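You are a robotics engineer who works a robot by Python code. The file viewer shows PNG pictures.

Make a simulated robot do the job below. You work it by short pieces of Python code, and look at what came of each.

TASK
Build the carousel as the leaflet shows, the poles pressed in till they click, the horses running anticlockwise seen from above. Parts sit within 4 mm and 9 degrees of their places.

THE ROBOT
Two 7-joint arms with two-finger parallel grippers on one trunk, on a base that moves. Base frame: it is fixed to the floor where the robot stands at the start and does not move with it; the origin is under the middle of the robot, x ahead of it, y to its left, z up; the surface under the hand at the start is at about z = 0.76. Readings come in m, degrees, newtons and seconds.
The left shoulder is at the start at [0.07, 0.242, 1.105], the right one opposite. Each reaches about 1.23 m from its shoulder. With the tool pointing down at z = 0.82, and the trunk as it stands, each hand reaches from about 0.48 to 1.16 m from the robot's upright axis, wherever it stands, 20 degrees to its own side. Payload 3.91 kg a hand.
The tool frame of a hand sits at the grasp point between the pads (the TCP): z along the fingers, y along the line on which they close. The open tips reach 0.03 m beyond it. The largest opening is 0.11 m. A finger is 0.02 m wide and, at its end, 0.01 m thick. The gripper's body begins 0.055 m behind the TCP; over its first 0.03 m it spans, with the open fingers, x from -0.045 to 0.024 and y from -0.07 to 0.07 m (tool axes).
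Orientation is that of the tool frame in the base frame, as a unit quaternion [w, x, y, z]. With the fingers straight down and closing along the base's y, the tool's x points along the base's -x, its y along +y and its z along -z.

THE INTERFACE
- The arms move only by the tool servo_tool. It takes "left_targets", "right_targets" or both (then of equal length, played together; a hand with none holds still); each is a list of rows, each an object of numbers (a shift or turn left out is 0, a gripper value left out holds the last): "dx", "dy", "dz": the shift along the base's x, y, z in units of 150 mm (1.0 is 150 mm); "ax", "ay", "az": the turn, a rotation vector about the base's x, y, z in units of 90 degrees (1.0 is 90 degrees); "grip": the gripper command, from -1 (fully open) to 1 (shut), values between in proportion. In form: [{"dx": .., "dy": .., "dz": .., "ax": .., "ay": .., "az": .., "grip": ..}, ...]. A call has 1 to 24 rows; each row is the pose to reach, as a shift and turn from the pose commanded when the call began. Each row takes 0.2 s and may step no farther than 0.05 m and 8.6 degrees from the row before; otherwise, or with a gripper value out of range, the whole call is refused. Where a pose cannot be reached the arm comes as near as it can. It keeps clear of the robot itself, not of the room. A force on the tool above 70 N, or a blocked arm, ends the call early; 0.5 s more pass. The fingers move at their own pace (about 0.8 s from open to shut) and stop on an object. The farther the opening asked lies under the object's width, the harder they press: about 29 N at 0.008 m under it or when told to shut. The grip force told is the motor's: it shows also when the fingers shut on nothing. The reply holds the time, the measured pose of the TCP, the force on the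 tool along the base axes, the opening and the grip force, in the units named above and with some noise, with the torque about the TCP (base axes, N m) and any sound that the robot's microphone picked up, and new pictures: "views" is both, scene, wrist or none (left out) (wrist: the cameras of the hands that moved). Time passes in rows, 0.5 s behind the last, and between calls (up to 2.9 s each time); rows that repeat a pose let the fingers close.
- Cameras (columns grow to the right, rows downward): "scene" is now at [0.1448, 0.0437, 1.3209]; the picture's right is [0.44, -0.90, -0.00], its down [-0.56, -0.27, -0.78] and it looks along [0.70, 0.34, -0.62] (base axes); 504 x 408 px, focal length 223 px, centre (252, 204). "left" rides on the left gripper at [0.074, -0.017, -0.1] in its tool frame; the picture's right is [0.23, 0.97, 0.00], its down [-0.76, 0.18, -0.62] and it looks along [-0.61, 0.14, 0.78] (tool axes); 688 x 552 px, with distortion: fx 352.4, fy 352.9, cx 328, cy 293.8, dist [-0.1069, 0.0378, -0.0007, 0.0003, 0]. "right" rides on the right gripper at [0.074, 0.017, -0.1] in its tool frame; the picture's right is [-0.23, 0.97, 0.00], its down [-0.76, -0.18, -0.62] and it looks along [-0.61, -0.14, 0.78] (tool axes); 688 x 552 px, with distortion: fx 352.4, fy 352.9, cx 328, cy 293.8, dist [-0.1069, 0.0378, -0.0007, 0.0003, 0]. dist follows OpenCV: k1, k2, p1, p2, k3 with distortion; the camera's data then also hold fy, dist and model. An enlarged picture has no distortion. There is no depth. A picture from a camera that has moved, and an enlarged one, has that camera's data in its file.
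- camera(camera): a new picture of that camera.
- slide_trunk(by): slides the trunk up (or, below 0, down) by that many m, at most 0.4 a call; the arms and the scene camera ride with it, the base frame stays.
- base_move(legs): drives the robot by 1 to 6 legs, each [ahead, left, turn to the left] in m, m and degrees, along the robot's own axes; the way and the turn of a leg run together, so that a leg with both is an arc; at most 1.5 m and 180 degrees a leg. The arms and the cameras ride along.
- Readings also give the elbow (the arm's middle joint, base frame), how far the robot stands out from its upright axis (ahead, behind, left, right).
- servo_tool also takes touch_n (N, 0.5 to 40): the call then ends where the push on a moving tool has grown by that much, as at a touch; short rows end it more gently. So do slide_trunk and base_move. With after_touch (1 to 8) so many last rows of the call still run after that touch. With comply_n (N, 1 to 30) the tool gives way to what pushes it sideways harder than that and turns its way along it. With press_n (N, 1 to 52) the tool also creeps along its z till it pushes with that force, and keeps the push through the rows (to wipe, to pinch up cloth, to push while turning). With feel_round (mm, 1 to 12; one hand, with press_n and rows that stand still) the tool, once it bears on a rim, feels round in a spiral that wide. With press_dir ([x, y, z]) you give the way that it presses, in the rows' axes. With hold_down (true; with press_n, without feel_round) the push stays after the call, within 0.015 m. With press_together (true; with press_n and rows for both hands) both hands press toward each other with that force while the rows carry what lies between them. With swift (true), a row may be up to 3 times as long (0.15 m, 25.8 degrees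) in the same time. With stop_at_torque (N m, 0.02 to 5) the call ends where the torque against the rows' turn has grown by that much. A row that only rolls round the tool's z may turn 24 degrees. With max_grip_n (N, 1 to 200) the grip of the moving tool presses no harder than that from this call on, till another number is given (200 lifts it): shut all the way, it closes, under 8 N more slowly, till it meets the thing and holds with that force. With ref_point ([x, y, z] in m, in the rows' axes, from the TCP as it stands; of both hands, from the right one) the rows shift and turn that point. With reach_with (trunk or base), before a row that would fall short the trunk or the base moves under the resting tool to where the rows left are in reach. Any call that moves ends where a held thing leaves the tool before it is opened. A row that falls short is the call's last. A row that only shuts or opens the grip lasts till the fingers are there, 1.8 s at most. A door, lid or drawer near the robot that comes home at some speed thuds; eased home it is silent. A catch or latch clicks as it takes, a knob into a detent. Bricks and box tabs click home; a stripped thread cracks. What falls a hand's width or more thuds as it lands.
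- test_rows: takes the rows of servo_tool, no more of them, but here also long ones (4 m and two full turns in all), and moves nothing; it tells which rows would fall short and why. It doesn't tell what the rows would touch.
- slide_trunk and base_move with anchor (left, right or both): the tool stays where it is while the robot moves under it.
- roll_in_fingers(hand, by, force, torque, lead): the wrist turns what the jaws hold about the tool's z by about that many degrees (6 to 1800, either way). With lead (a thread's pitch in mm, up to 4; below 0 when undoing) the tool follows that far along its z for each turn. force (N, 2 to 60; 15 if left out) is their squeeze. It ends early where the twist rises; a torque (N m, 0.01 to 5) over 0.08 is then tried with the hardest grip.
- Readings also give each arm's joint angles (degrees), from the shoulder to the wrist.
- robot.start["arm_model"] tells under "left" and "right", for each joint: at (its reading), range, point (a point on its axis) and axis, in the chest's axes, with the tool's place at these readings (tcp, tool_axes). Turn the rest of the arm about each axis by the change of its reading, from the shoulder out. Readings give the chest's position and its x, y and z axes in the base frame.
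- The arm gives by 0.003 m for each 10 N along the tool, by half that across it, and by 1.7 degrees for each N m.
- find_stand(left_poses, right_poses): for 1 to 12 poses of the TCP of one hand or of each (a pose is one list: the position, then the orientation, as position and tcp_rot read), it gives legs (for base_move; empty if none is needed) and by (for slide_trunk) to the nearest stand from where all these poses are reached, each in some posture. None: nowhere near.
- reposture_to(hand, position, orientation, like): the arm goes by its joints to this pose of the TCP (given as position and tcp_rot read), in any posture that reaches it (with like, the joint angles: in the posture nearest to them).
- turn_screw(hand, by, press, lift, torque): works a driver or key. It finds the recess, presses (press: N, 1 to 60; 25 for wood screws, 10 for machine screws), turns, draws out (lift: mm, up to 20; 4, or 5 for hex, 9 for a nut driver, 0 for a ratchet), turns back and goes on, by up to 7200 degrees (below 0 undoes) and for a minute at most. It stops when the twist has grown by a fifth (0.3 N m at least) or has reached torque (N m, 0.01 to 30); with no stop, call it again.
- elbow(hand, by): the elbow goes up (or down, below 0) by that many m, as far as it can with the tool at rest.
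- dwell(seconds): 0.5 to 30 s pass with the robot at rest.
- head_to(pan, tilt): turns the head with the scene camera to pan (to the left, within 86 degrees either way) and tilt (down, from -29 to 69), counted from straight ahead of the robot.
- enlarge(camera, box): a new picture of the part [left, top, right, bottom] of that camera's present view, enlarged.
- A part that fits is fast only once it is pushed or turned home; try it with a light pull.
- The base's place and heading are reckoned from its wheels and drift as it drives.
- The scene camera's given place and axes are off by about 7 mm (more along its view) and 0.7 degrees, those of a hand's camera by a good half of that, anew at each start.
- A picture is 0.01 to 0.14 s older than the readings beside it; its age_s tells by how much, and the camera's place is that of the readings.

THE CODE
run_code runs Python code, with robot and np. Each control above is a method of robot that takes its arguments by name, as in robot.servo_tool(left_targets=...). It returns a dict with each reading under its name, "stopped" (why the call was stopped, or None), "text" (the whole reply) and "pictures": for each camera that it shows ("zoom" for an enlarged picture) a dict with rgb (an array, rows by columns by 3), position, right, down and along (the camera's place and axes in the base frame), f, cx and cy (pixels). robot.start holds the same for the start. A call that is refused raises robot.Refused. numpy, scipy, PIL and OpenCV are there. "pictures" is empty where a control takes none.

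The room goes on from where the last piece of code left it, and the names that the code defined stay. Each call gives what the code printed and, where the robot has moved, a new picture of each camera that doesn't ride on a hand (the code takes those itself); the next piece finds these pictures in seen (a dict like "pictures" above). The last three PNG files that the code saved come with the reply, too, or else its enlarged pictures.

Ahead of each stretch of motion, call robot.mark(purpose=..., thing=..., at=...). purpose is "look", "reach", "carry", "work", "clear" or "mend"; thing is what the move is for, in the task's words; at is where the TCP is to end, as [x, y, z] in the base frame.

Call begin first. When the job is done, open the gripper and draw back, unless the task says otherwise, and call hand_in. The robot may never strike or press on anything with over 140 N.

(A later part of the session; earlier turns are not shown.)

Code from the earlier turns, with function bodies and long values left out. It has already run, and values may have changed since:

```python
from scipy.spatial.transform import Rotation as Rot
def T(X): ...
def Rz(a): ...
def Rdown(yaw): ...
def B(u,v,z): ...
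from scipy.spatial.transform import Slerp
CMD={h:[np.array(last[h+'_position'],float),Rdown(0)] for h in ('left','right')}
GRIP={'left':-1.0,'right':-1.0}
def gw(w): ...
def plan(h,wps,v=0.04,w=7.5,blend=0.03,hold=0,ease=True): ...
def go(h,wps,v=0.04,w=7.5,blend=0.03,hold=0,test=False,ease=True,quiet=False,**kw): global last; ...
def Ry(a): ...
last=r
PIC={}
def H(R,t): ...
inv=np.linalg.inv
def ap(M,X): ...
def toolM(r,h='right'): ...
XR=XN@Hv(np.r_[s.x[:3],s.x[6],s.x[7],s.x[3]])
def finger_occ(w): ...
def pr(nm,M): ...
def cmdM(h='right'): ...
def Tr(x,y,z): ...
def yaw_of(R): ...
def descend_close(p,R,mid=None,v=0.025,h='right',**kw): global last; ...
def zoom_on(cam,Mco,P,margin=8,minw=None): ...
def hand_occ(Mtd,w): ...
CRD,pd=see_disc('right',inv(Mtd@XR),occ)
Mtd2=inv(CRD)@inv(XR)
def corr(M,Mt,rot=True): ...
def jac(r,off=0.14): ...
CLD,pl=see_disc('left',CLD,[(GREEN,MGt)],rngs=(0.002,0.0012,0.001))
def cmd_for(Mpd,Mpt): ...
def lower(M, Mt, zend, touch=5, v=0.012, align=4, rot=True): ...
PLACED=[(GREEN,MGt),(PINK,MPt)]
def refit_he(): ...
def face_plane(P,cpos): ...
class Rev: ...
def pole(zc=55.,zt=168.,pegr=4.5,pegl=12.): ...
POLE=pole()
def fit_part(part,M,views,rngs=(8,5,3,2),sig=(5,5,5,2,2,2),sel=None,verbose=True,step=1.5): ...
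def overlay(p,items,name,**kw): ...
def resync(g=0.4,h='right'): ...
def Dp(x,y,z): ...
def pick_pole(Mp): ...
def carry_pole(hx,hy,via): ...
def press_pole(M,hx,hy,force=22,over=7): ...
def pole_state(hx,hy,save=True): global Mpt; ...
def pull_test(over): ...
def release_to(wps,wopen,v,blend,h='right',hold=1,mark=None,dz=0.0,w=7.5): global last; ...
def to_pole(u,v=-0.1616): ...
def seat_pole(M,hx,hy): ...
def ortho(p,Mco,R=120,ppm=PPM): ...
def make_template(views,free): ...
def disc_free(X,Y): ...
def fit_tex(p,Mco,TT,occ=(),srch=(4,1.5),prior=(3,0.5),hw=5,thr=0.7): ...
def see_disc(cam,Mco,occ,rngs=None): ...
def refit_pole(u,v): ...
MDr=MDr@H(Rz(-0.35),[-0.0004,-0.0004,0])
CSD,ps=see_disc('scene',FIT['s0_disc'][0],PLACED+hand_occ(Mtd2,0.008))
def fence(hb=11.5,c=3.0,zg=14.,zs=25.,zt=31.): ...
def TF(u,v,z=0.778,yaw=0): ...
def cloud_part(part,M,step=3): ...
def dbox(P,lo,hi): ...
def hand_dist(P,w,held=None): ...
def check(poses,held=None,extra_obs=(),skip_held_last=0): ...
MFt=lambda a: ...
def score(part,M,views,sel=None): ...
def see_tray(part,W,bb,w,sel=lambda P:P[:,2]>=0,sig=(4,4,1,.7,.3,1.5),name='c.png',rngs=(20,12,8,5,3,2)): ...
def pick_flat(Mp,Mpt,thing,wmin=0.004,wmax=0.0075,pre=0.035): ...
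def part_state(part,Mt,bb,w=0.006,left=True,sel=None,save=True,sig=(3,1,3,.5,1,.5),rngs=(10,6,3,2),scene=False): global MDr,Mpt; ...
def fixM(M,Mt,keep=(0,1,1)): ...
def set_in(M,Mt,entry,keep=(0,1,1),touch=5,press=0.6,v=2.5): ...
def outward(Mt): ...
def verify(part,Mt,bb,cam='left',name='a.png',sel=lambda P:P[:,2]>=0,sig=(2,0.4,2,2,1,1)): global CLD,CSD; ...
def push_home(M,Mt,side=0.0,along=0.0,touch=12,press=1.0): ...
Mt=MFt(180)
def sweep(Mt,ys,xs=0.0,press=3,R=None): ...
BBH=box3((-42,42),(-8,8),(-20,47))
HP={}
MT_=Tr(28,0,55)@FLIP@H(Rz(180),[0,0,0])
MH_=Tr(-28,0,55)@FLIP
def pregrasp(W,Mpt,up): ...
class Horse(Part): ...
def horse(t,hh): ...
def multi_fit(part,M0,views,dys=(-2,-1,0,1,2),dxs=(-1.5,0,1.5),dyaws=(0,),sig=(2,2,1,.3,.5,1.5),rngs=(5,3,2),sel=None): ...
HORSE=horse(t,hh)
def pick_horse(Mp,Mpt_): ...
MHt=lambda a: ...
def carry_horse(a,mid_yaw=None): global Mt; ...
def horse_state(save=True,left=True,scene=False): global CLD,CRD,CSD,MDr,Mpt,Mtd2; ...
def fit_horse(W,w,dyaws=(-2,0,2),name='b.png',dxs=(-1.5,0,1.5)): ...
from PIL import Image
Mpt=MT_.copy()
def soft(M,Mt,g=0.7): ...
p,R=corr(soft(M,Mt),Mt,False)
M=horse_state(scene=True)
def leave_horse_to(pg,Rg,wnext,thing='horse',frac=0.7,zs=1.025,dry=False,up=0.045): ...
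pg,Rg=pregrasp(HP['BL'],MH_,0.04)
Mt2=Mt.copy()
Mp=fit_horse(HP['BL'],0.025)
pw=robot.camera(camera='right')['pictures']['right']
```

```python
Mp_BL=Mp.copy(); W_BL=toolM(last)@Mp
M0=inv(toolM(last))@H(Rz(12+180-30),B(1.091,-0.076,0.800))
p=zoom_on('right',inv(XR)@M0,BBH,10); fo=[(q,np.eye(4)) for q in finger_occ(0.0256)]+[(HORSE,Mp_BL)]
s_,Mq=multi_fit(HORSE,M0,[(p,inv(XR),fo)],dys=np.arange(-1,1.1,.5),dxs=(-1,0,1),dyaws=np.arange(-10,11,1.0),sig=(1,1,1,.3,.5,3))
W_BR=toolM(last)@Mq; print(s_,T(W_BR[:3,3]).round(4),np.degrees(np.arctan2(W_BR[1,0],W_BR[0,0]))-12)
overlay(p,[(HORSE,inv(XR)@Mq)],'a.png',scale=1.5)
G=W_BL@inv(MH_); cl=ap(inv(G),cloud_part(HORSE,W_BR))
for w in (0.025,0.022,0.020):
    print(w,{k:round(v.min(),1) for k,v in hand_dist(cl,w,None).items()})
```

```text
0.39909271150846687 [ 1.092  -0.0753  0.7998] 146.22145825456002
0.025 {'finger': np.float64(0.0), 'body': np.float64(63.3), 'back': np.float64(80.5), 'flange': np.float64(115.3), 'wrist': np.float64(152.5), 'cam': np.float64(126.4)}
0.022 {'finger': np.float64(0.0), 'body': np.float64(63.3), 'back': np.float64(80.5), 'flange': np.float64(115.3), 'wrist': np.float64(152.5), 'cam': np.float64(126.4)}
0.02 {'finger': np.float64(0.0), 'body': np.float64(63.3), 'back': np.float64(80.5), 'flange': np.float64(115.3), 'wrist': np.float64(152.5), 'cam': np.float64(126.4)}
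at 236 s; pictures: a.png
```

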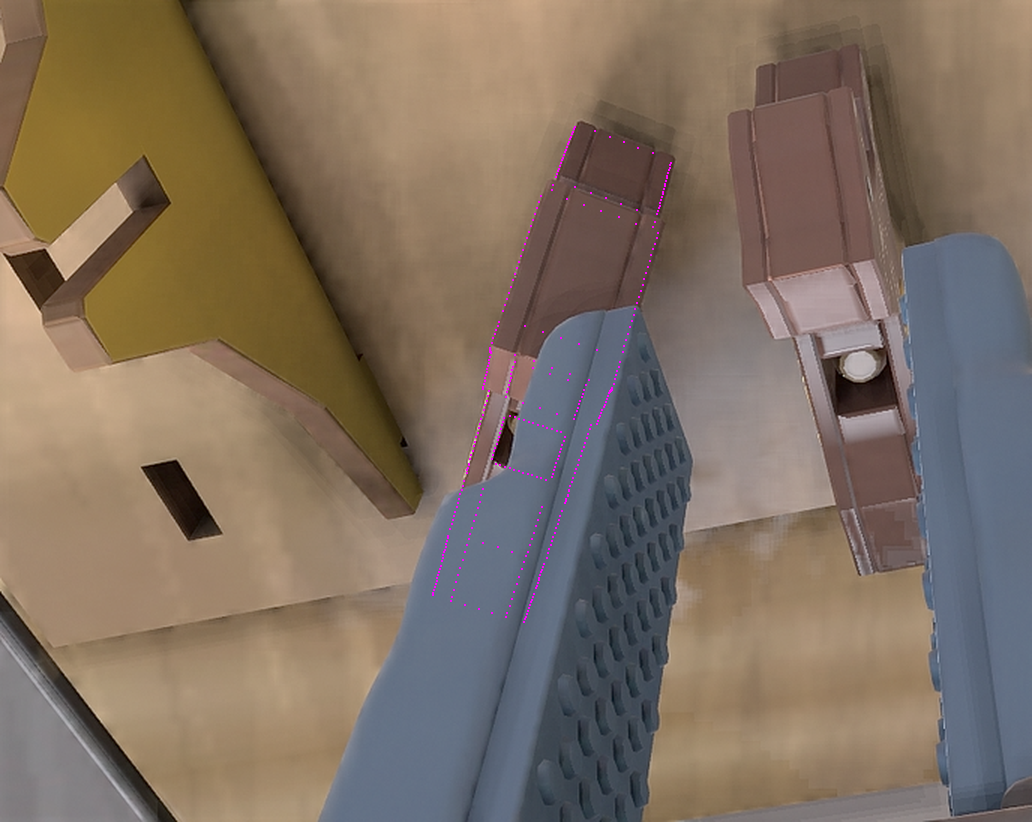

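```python
Q=cl*1000
m=(Q[:,2]<31)&(np.abs(Q[:,0])<14)
print('nearest y of the neighbour, by tool z and x')
for z0 in range(5,35,5):
    row=[]
    for x0 in (-12,-6,0,6,9,12):
        k=(Q[:,2]>=z0)&(Q[:,2]<z0+5)&(Q[:,0]>=x0-1.5)&(Q[:,0]<x0+1.5)
        row.append(np.abs(Q[k,1]).min().round(1) if k.any() else None)
    print(z0,row)
print(np.sign(Q[:,1]).mean(), HORSE.poly*1000 if hasattr(HORSE,'poly') else dir(HORSE))
```

```text
nearest y of the neighbour, by tool z and x
5 [None, np.float64(29.1), np.float64(36.5), None, None, None]
10 [np.float64(30.4), np.float64(26.3), np.float64(34.1), None, None, None]
15 [np.float64(33.7), np.float64(25.2), None, None, None, None]
20 [np.float64(44.4), None, np.float64(21.8), np.float64(35.0), np.float64(34.2), None]
25 [np.float64(48.8), np.float64(30.2), np.float64(21.0), np.float64(24.5), np.float64(28.2), None]
30 [None, np.float64(25.5), np.float64(20.8), np.float64(29.6), np.float64(33.2), None]
-1.0 [[ 19500.  -2800.]
 [ 25500.  -3500.]
 [ 29000. -13800.]
 [ 35500. -12500.]
 [ 33500.   4000.]
 [ 27000.   7500.]
 [ 27000.  15500.]
 [ 28500.  25500.]
 [ 34500.  21500.]
 [ 39500.  22500.]
 [ 42000.  26500.]
 [ 31500.  41500.]
 [ 30500.  47000.]
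 [ 26500.  42000.]
 [ 18500.  38000.]
 [  9000.  21000.]
 [ -8500.  21000.]
 [-18500.  22500.]
 [-26500.  20500.]
 [-34500.  19500.]
 [-41000.  10500.]
 [-40500.  -1500.]
 [-32000.  10000.]
 [-30000.  11000.]
 [-28500.   3500.]
 [-31500.  -5500.]
 [-35000. -13500.]
 [-29500. -19500.]
 [-22500.  -7500.]
 [-18500.  -3000.]
 [-11500.      0.]
 [ 12500.      0.]]
at 236 s; pictures: none, as the robot has not moved
```

```python
HP['BL']=W_BL; HP['BR']=W_BR
G=W_BR@inv(MH_); Q=ap(inv(G),cloud_part(HORSE,W_BL))*1000
k=(np.abs(Q[:,0])<11)&(Q[:,2]<31); print('gap side',np.abs(Q[k,1]).min())
pg,Rg=pregrasp(W_BR,MH_,0.03); print(T(pg),yaw_of(Rg)-12)
robot.mark(purpose='reach',thing='horse',at=(pg-[0,0,0.03]).tolist())
p0=CMD['right'][0].copy()
r=go('right',[(np.r_[(0.15*p0+0.85*pg)[:2],p0[2]-0.002],Slerp([0,1],Rot.from_matrix([CMD['right'][1],Rg]))(0.85).as_matrix(),0.023),(pg,Rg,0.023)],v=[0.02,0.012],blend=[0.005],hold=1); resync(0.5)
Mp=fit_horse(W_BR,0.023)
pr('horse vs grip',inv(MH_)@Mp)
```

```text
gap side 25.19706424603385
[ 1.0688 -0.0597  0.8848] -33.778521010358745
t 237.9 stop None | right T [ 1.0689 -0.0597  0.8849] F [-0.4, -0.4, -0.3] M [-0.02, 0.02, 0.01] w 0.0236 g 0.0
   q [67.1, 31.1, -83.0, 68.6, -106.8, 77.9, -108.4] elbow [ 0.653 -0.335  1.198] chest [0.114, 0.1847, 1.3788] out [0.993, 0.27, 0.689, 0.577]
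   err mm [0.2 0.  0.1] deg [ 0.11 -0.02  0.22]
   >> ["right joints allow a turn about the tool's z of: [290.0, -60.0]"]
score 0.7825134939273898 hole T [ 1.0932 -0.0771  0.8001] yaw 146.52541760818283
vs prior [-1.92  0.86  0.27] [ 0.12 -0.01  0.3 ]
horse vs grip [ -1.8    1.23 -29.81] [0.09 0.02 0.09]
at 238 s; pictures: scene, b.png
```

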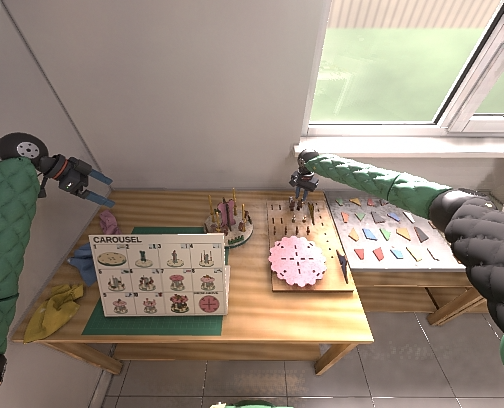

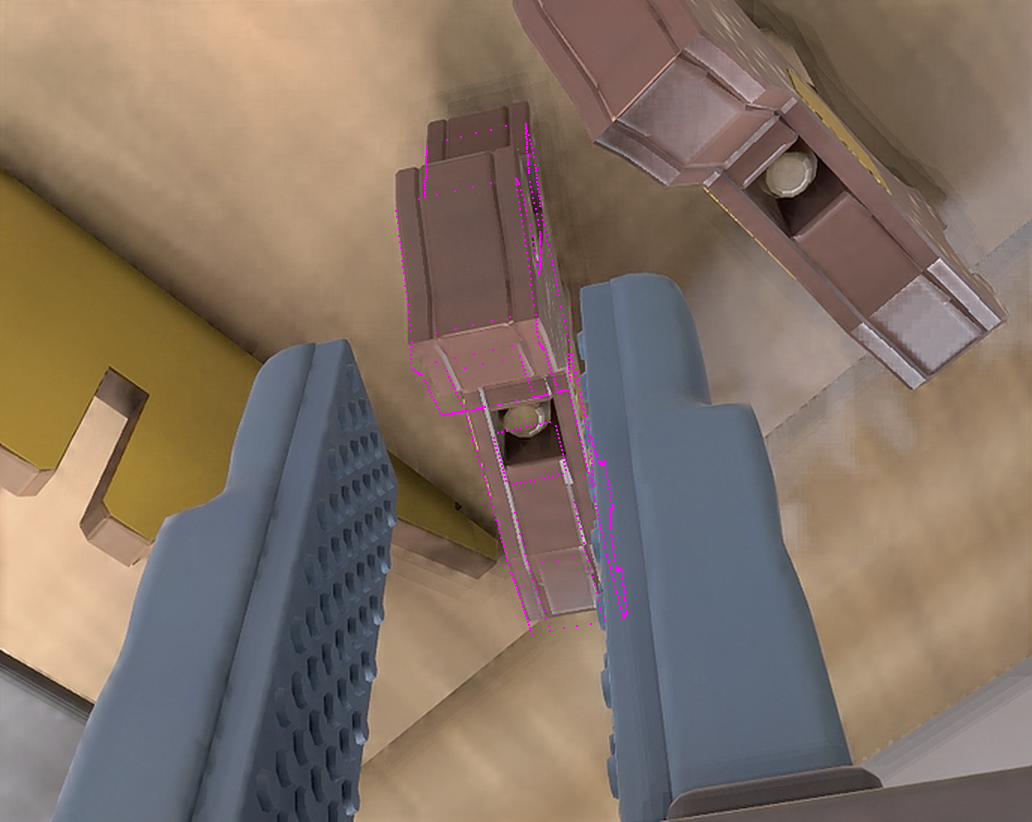

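```python
for dxs in [(0,),(1,),(2,),(3,),(4,)]:
    Mq=fit_horse(W_BR,0.023,dxs=dxs,name='b.png'); pr('   horse vs grip',inv(MH_)@Mq)
Mp=fit_horse(W_BR,0.023,dxs=(1.5,2,2.5))
```

```text
score 0.6531262429361935 hole T [ 1.0908 -0.075   0.8006] yaw 145.6692269451229
vs prior [1.17 0.41 0.81] [-0.17 -0.07 -0.55]
   horse vs grip [  1.28   0.76 -29.27] [-0.19 -0.04 -0.77]
score 0.6606622251706467 hole T [ 1.0906 -0.0748  0.8006] yaw 145.64547729502152
vs prior [1.47 0.39 0.77] [-0.22 -0.02 -0.58]
   horse vs grip [  1.58   0.74 -29.31] [-0.25  0.01 -0.79]
score 0.6522013738700628 hole T [ 1.0905 -0.0748  0.8005] yaw 145.6266365423892
vs prior [1.55 0.39 0.74] [-0.24 -0.11 -0.6 ]
   horse vs grip [  1.67   0.74 -29.34] [-0.26 -0.08 -0.81]
score 0.7251096713008782 hole T [ 1.0897 -0.0742  0.8002] yaw 145.47092937180784
vs prior [2.6  0.4  0.43] [-0.18  0.11 -0.75]
   horse vs grip [  2.72   0.74 -29.65] [-0.21  0.14 -0.97]
score 0.861738421917597 hole T [ 1.0888 -0.0741  0.7995] yaw 145.89094365205838
vs prior [ 3.32  0.81 -0.33] [ 0.08  0.06 -0.33]
   horse vs grip [  3.43   1.16 -30.41] [ 0.05  0.09 -0.55]
score 0.7278975080692202 hole T [ 1.0902 -0.0746  0.8005] yaw 145.5692305706108
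vs prior [1.91 0.39 0.65] [-0.24  0.12 -0.65]
at 238 s; pictures: b.png
```

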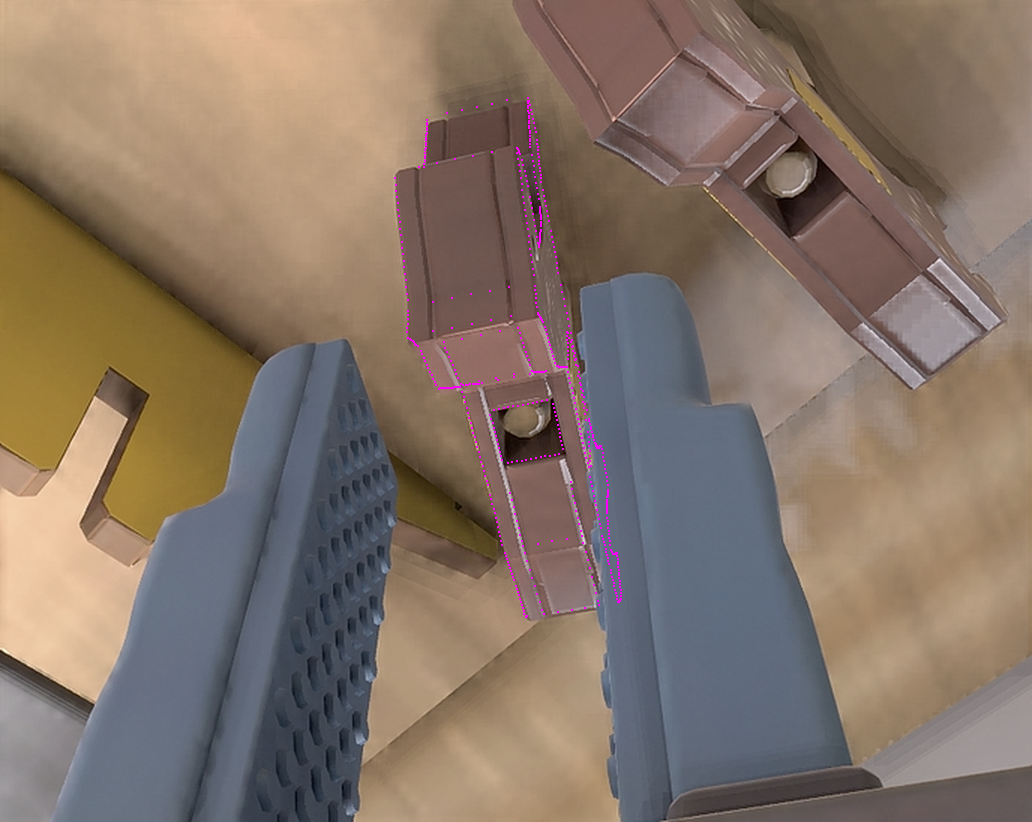

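```python
Mp=fit_horse(W_BR,0.023,dxs=(1,))
def pick_horse(Mp,Mpt_,mid=0.03):
    W=cmdM()@Mp@inv(Mpt_); R=Rdown(yaw_of(W[:3,:3])); p=(cmdM()@Mp)[:3,3]-R@Mpt_[:3,3]
    c=CMD['right'][0]; p[:2]=p[:2]-0.25*np.clip(p[:2]-c[:2],-0.002,0.002)
    robot.mark(purpose='reach',thing='horse',at=p.tolist())
    r=descend_close(p,R,mid=p+[0,0,mid],v=0.014); assert r['stopped'] is None and 0.012<r['right_width']<0.017
Mpt=MH_.copy(); pick_horse(Mp,Mpt,0.022)
carry_horse(45); M=horse_state(scene=True)
```

```text
score 0.6622449810226185 hole T [ 1.0906 -0.0748  0.8005] yaw 145.63997922401634
vs prior [1.48 0.39 0.73] [-0.23 -0.05 -0.58]
t 239.5 stop None | right T [ 1.0677 -0.0595  0.8557] F [-0.8, 0.3, 1.4] M [0.0, -0.02, -0.02] w 0.0144 g 28.7
   q [65.7, 30.2, -83.5, 66.8, -107.7, 75.8, -108.1] elbow [ 0.653 -0.325  1.183] chest [0.1138, 0.1848, 1.3788] out [0.991, 0.27, 0.689, 0.569]
   err mm [-0.  -0.2  0.2] ["right joints allow a turn about the tool's z of: [290.0, -60.0]"]
  clearance mm (row): {'finger': (np.float64(36.2), 19), 'body': (np.float64(116.0), 19), 'back': (np.float64(131.0), 19), 'flange': (np.float64(168.0), 19), 'wrist': (np.float64(204.4), 19), 'cam': (np.float64(172.1), 19), 'held': (np.float64(23.0), 14)}
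16 rows: every row is in reach
t 244.2 stop None | right T [0.9667 0.3601 1.0097] F [-0.4, -0.2, -0.7] M [0.0, 0.01, -0.01] w 0.0144 g 29.1
   q [73.5, 4.4, -84.4, 72.0, -107.3, 88.2, -92.3] elbow [ 0.726 -0.09   1.228] chest [0.1134, 0.19, 1.378] out [0.885, 0.27, 0.691, 0.324]
   err mm [ 0.5 -1.4  0.7] deg [0.24 0.11 0.2 ]
   >> ["right joints allow a turn about the tool's z of: [290.0, -80.0]"]
  disc right patches 257 med 0.02
  tool vision-reading [ 1.13  1.17 -0.92] [-0.14  0.02  0.02]
  disc left patches 229 med 0.02
  disc scene patches 153 med 0.02
horse in its place frame (score 0.89) [ -0.49  -0.28 117.88] [ 0.07 -0.85  0.37]
  in tool [-27.88  -0.24  55.91] pitch -0.79
at 244 s; pictures: scene, a.png, b.png, c.png
```

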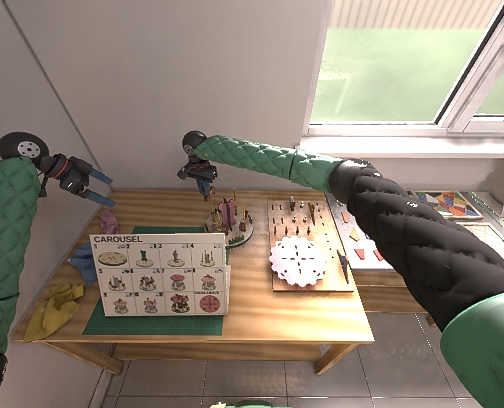

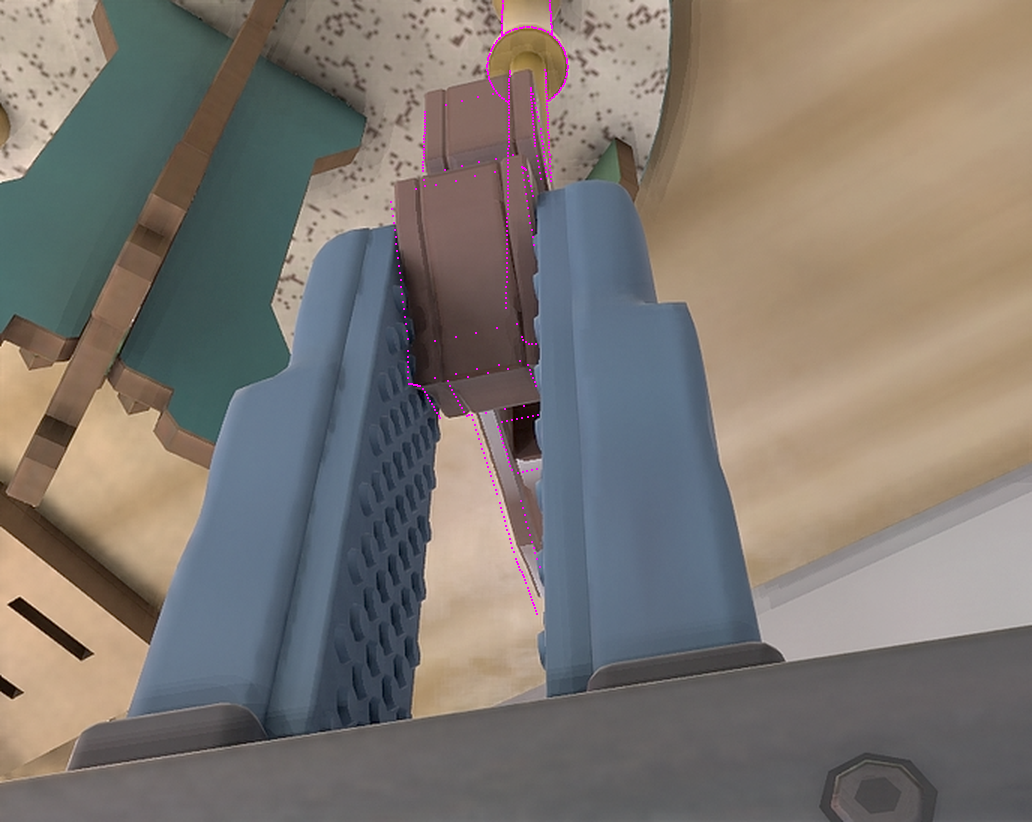

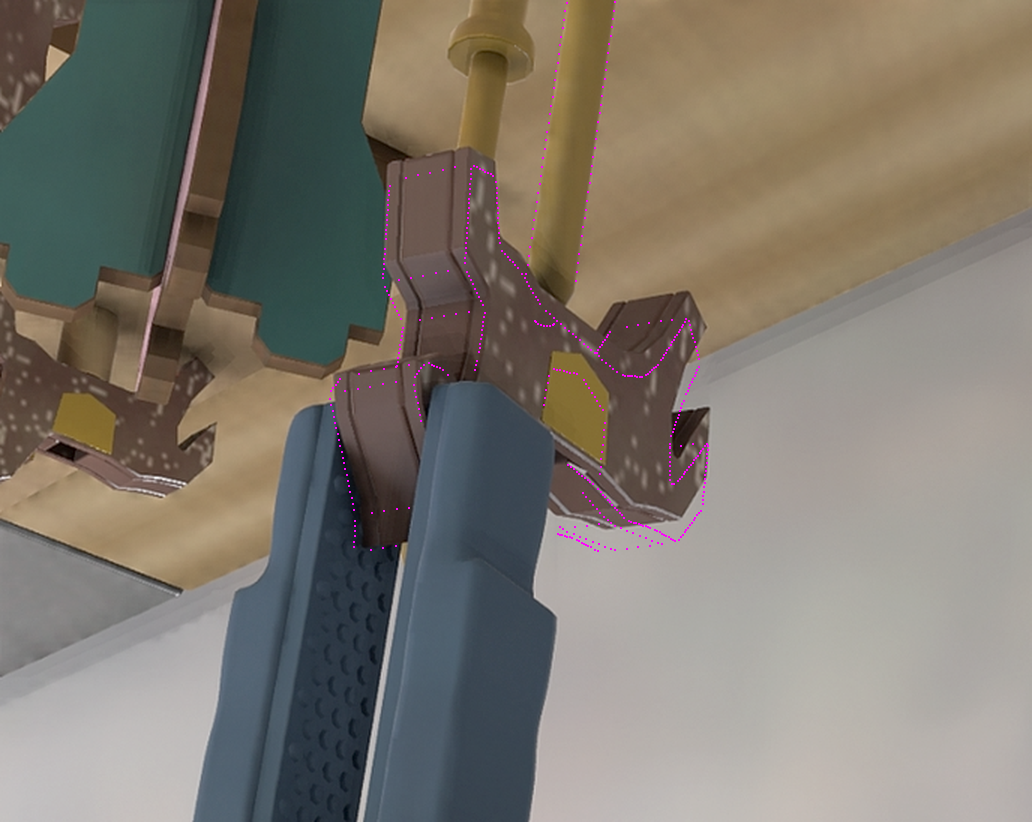

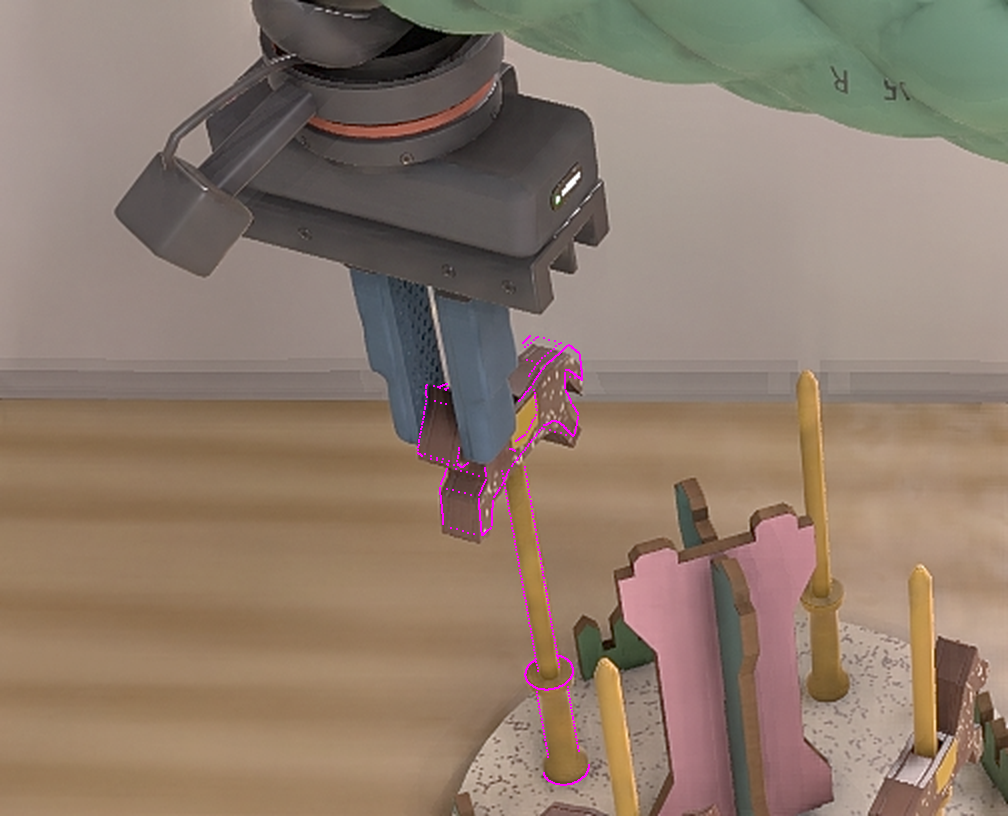

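```python
def horse_wide(save=True,pit=np.arange(-10,10.1,1.5),dzs=(-1,0,1,2,3,4),dxs=(-2,0,2),M0=None):
    global Mpt,CRD,CLD,CSD,Mtd2
    Mtd=inv(MDr)@toolM(last); occ=PLACED+[(HORSE,Mtd@Mpt)]+hand_occ(Mtd,0.015)
    CRD,_=see_disc('right',inv(Mtd@XR),occ); Mtd2=inv(CRD)@inv(XR)
    M=Mtd2@Mpt; ho=hand_occ(Mtd2,0.015)+PLACED; views=[(zoom_on('right',CRD@M,BBH,8),CRD,ho)]
    CLD,_=see_disc('left',CLD,ho+[(HORSE,M)]); views.append((zoom_on('left',CLD@M,BBH,8),CLD,ho))
    CSD,_=see_disc('scene',CSD,ho+[(HORSE,M)]); views.append((zoom_on('scene',CSD@M,BBH,8),CSD,ho))
    piv=np.array([0.028,0,0.035]); c=[]
    for a in pit:
        for dz in dzs:
            for dx in dxs:
                Mc=M@Tr(dx,0,-dz)@H(Ry(a),piv-Ry(a)@piv); c.append((score(HORSE,Mc,views,None),a,dz,dx,Mc))
    c.sort(key=lambda x:x[0]); print([tuple(np.round(x[:4],2)) for x in c[:5]]); best=None
    for x in c[:4]:
        Mf=fit_part(HORSE,x[4],views,rngs=(5,3,2),sig=(2,0.5,2,.3,2,.3),verbose=False); s_=score(HORSE,Mf,views,None)
        if best is None or s_<best[0]: best=(s_,Mf)
    s_,M=best; Mpt=inv(Mtd2)@M
    pr('horse in its place frame (score %.2f)'%s_,inv(Mt)@M); print('  in tool',(Mpt[:3,3]*1000).round(2),'pitch',np.degrees(Mpt[0,2]).round(2))
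    if save:
        for (p,C,o),n in zip(views,'abc'): overlay(p,[(HORSE,C@M),(POLE,C@Mt@Tr(0,0,-55))],n+'.png',scale=1.5 if p['rgb'].shape[1]>600 else 2,occ=[(q,C@m) for q,m in hand_occ(Mtd2,0.015)])
    return M
M=horse_wide()
```

```text
disc right patches 256 med 0.01
  disc left patches 229 med 0.02
  disc scene patches 155 med 0.02
[(np.float64(0.78), np.float64(-1.0), np.float64(3.0), np.float64(0.0)), (np.float64(0.82), np.float64(0.5), np.float64(4.0), np.float64(2.0)), (np.float64(0.83), np.float64(-4.0), np.float64(1.0), np.float64(-2.0)), (np.float64(0.84), np.float64(-2.5), np.float64(2.0), np.float64(0.0)), (np.float64(0.84), np.float64(-4.0), np.float64(0.0), np.float64(-2.0))]
horse in its place frame (score 0.68) [  0.31  -0.35 114.58] [-0.16 -3.7   0.38]
  in tool [-27.07  -0.18  59.2 ] pitch -3.63
at 244 s; pictures: a.png, b.png, c.png
```

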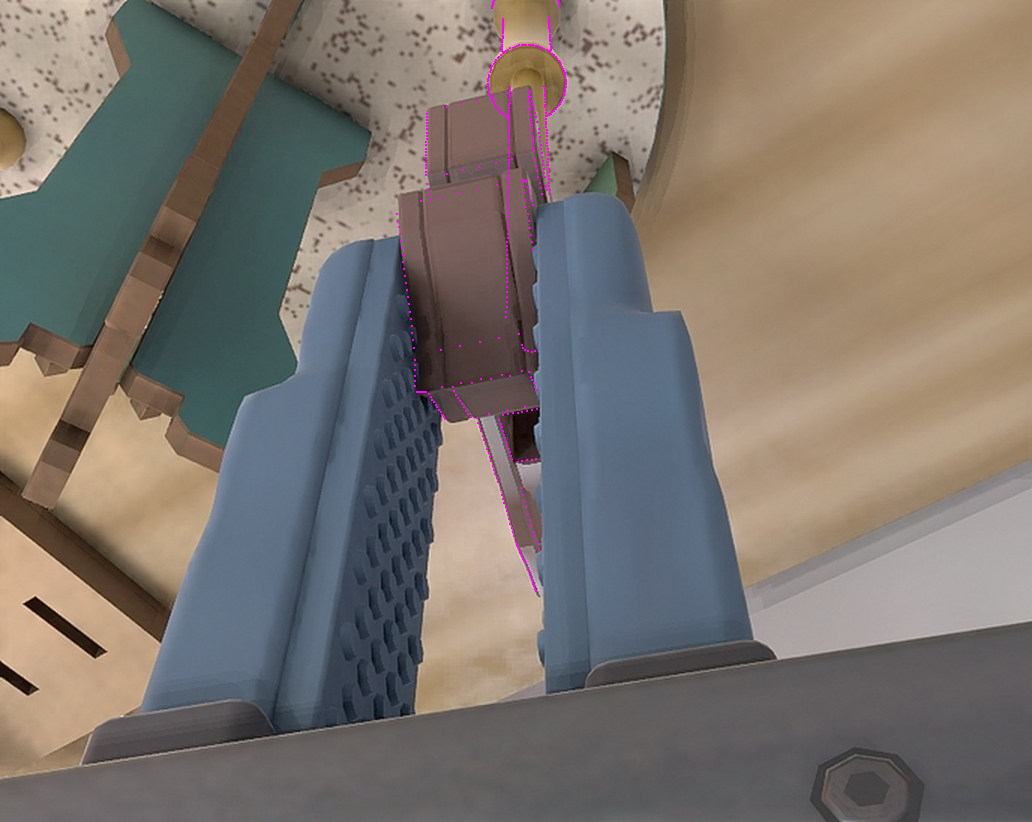

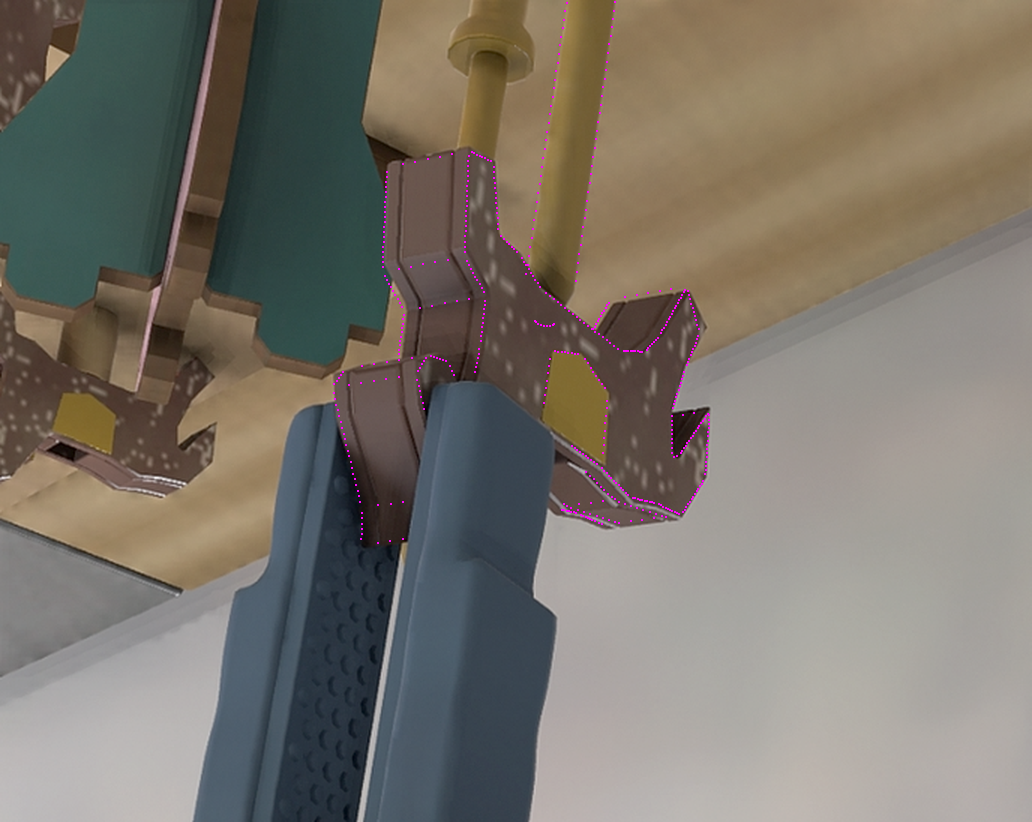

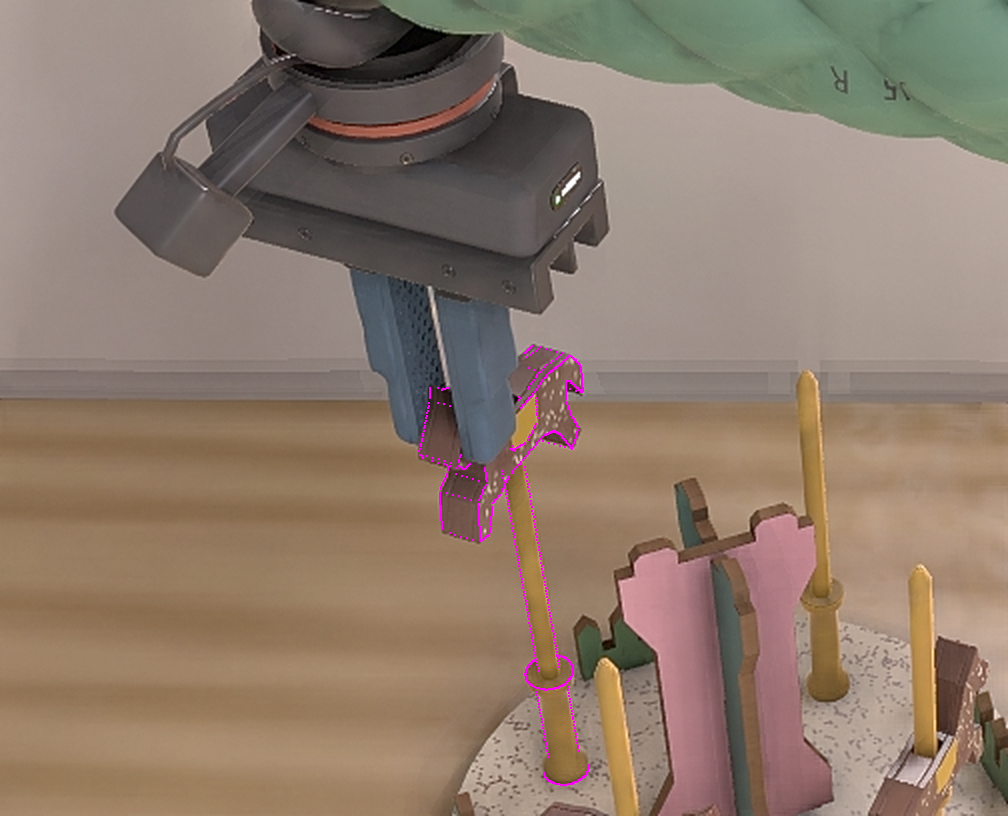

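```python
p,R=corr(soft(M,Mt),Mt,True)
robot.mark(purpose='carry',thing='horse',at=p.tolist())
r=lower(soft(M,Mt),Mt,1.5,touch=6,v=0.012,rot=True,align=2)
M=horse_wide(pit=np.arange(-3,3.1,1.5),dzs=(-1,0,1),dxs=(-1,0,1))
```

```text
t 249.5 stop None | right T [0.9632 0.3651 0.8942] F [2.0, -0.7, -0.1] M [-0.01, -0.07, -0.02] w 0.0144 g 29.4
   q [68.3, 2.4, -89.2, 67.1, -114.3, 81.2, -92.2] elbow [ 0.712 -0.072  1.18 ] chest [0.1135, 0.1899, 1.3781] out [0.871, 0.27, 0.691, 0.314]
   err mm [-0.7  2.7 -0.1] []
  disc right patches 186 med 0.02
  disc left patches 181 med 0.02
  disc scene patches 149 med 0.02
[(np.float64(0.7), np.float64(1.5), np.float64(1.0), np.float64(1.0)), (np.float64(0.77), np.float64(0.0), np.float64(0.0), np.float64(0.0)), (np.float64(0.81), np.float64(1.5), np.float64(0.0), np.float64(1.0)), (np.float64(0.83), np.float64(0.0), np.float64(-1.0), np.float64(0.0)), (np.float64(0.84), np.float64(-1.5), np.float64(0.0), np.float64(-1.0))]
horse in its place frame (score 0.69) [ 0.15 -0.48  1.95] [ 0.11  1.32 -0.17]
  in tool [-26.93  -0.11  59.36] pitch -2.44
at 250 s; pictures: scene, a.png, b.png, c.png
```

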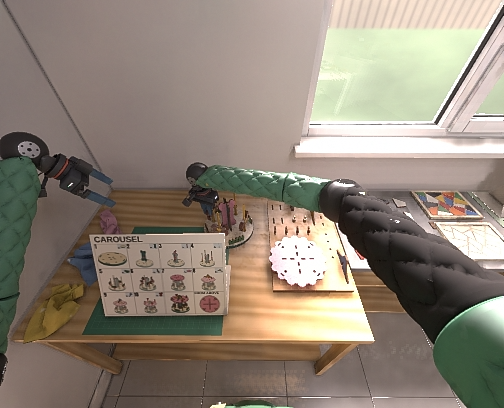

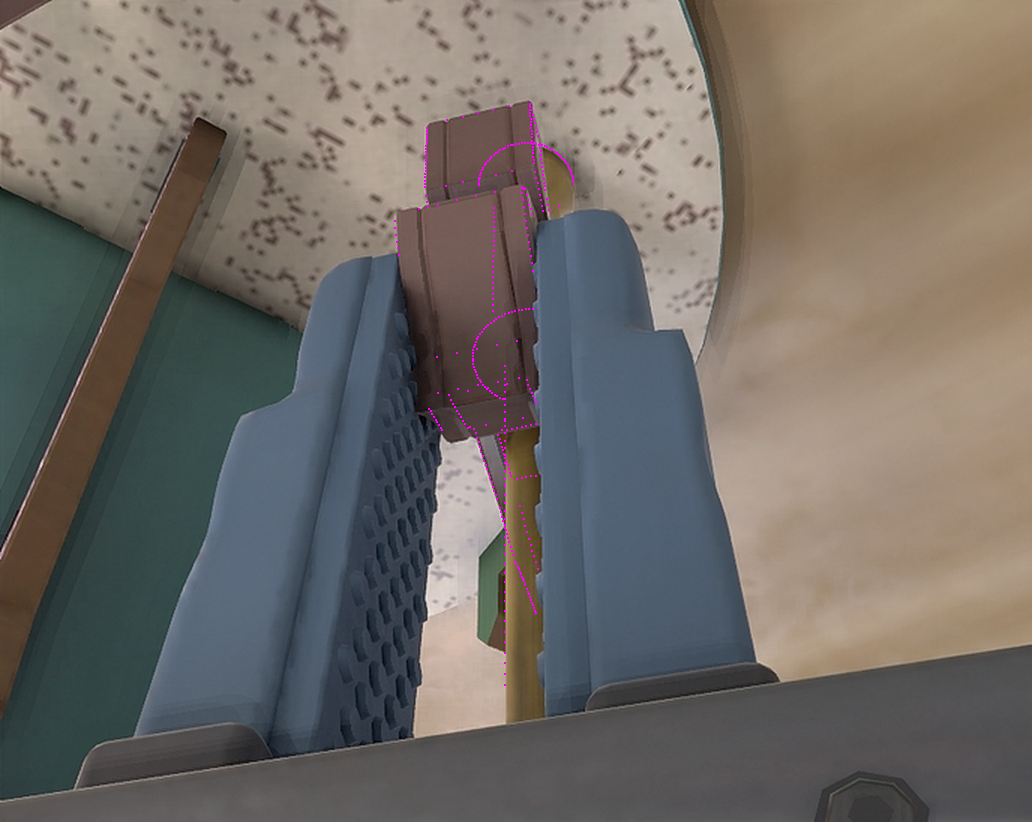

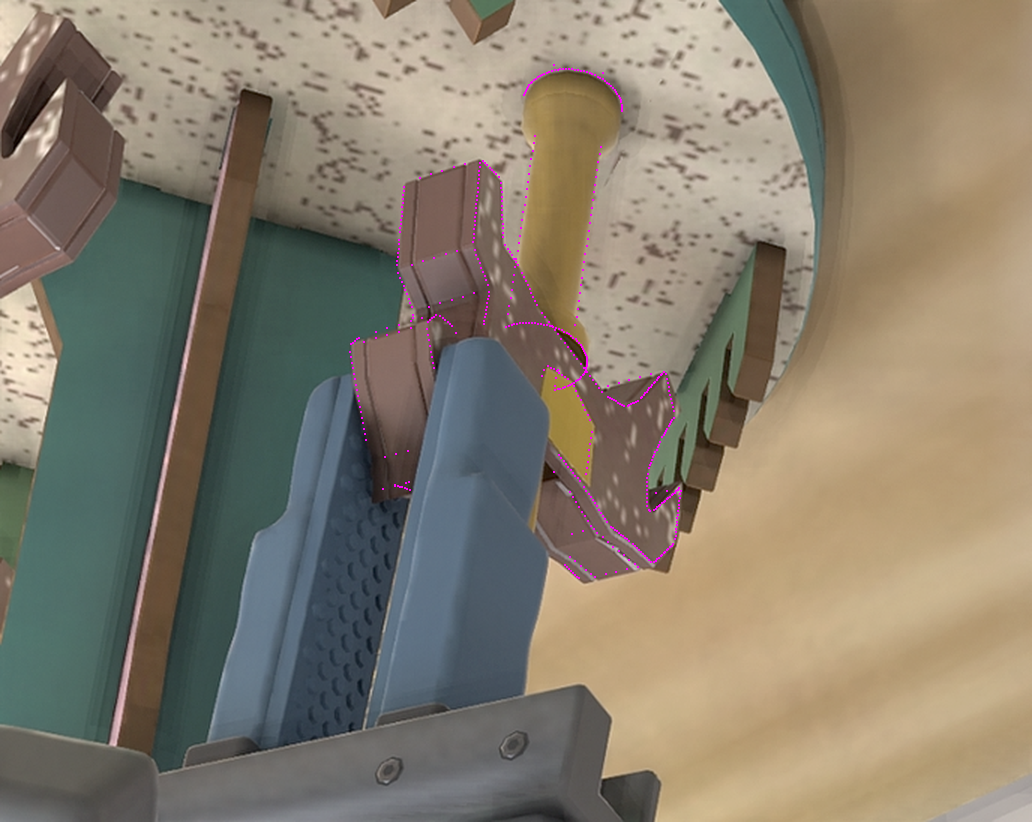

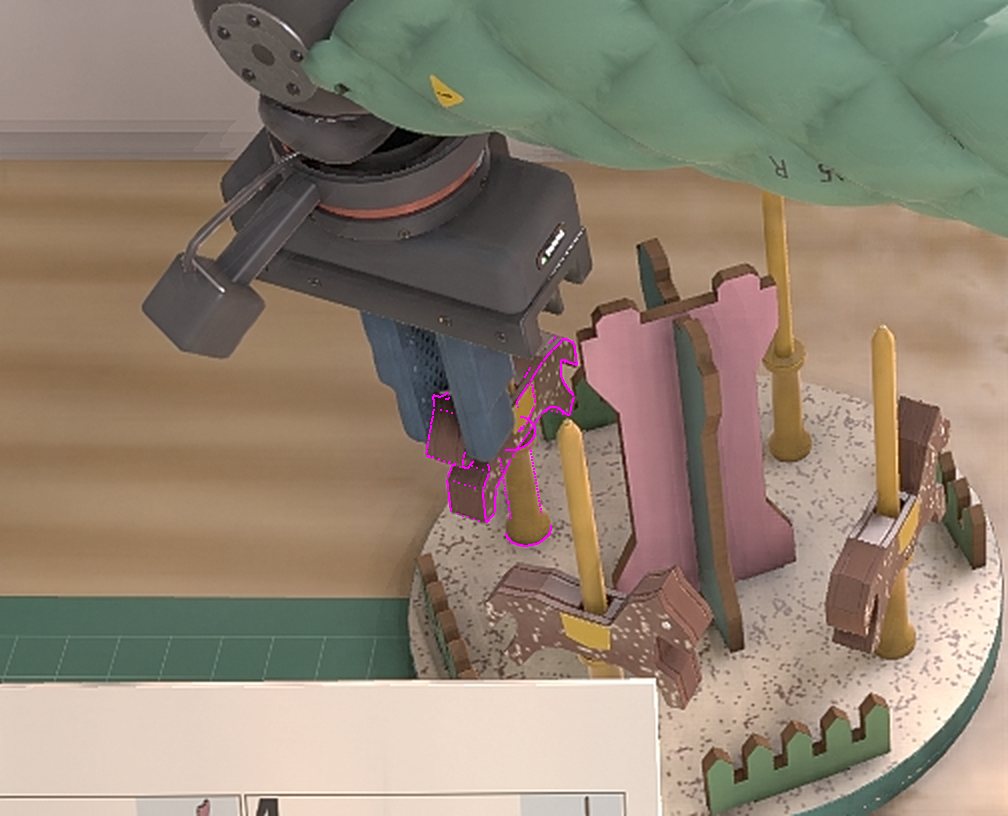

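```python
Mt3=Mt.copy(); resync(0.4)
pg,Rg=pregrasp(HP['BL'],MH_,0.035); print(T(pg),yaw_of(Rg)-12)
leave_horse_to(pg,Rg,0.028)
Mv=verify(HORSE,Mt3,BBH,'left',sel=None,sig=(2,0.5,2,1,2,3))
def fit_horse2(W,w,name='b.png'):
    res=[]
    for dx in (-2,-1,0,1,2):
        M0=inv(toolM(last))@W
        if not res: p=zoom_on('right',inv(XR)@M0,BBH,10); fo=[(q,np.eye(4)) for q in finger_occ(w)]
        res.append(multi_fit(HORSE,M0,[(p,inv(XR),fo)],dys=np.arange(-2,2.1,.5),dyaws=(-1,0,1),dxs=(dx,)))
    s_,Mp=min(res,key=lambda x:x[0]); Wn=toolM(last)@Mp
    print('score',s_,'hole T',T(Wn[:3,3]).round(4),'yaw',np.degrees(np.arctan2(Wn[1,0],Wn[0,0]))-12); pr('vs prior',inv(W)@Wn)
    overlay(p,[(HORSE,inv(XR)@Mp)],name,scale=1.5); return Mp
Mp=fit_horse2(HP['BL'],0.028)
pw=robot.camera(camera='right')['pictures']['right']; PIC['horses4']=pw; WT_h4=toolM(last)
Image.fromarray(pw['rgb']).resize((1032,828),Image.LANCZOS).save('c.png')
```

```text
[ 1.0632 -0.0256  0.8902] 0.5530065043552188
  clearance mm (row): {'finger': (np.float64(20.2), 2), 'body': (np.float64(12.3), 0), 'back': (np.float64(23.1), 0), 'flange': (np.float64(60.1), 0), 'wrist': (np.float64(98.9), 0), 'cam': (np.float64(94.2), 0)}
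16 rows: every row is in reach
opened 0.0287 [0.1, 0.7, -0.2] None []
t 253.9 stop None | right T [ 1.0629 -0.0264  0.8899] F [-0.1, -0.2, -0.1] M [-0.02, -0.01, 0.0] w 0.0287 g 0.1
   q [68.6, 29.7, -85.8, 69.8, -105.5, 77.1, -139.4] elbow [ 0.665 -0.322  1.208] chest [0.1148, 0.1856, 1.3805] out [0.987, 0.27, 0.689, 0.563]
   err mm [-0.1 -0.8 -0.3] deg [ 0.    0.   -0.04]
   >> ["right joints allow a turn about the tool's z of: [340.0, -30.0]"]
  disc left patches 180 med 0.01
  fit n [362] med 0.5 in 0.77 sd mm/deg [0.31 0.21 0.29 0.15 0.1  0.1 ]
placed [-0.76 -0.28 -0.11] [-0.58  0.03 -0.13]
score 0.6887783280953584 hole T [ 1.0906 -0.0266  0.8006] yaw -179.53648015316693
vs prior [0.61 1.27 0.34] [ 0.08  0.05 -0.09]
at 254 s; pictures: scene, a.png, b.png, c.png
```

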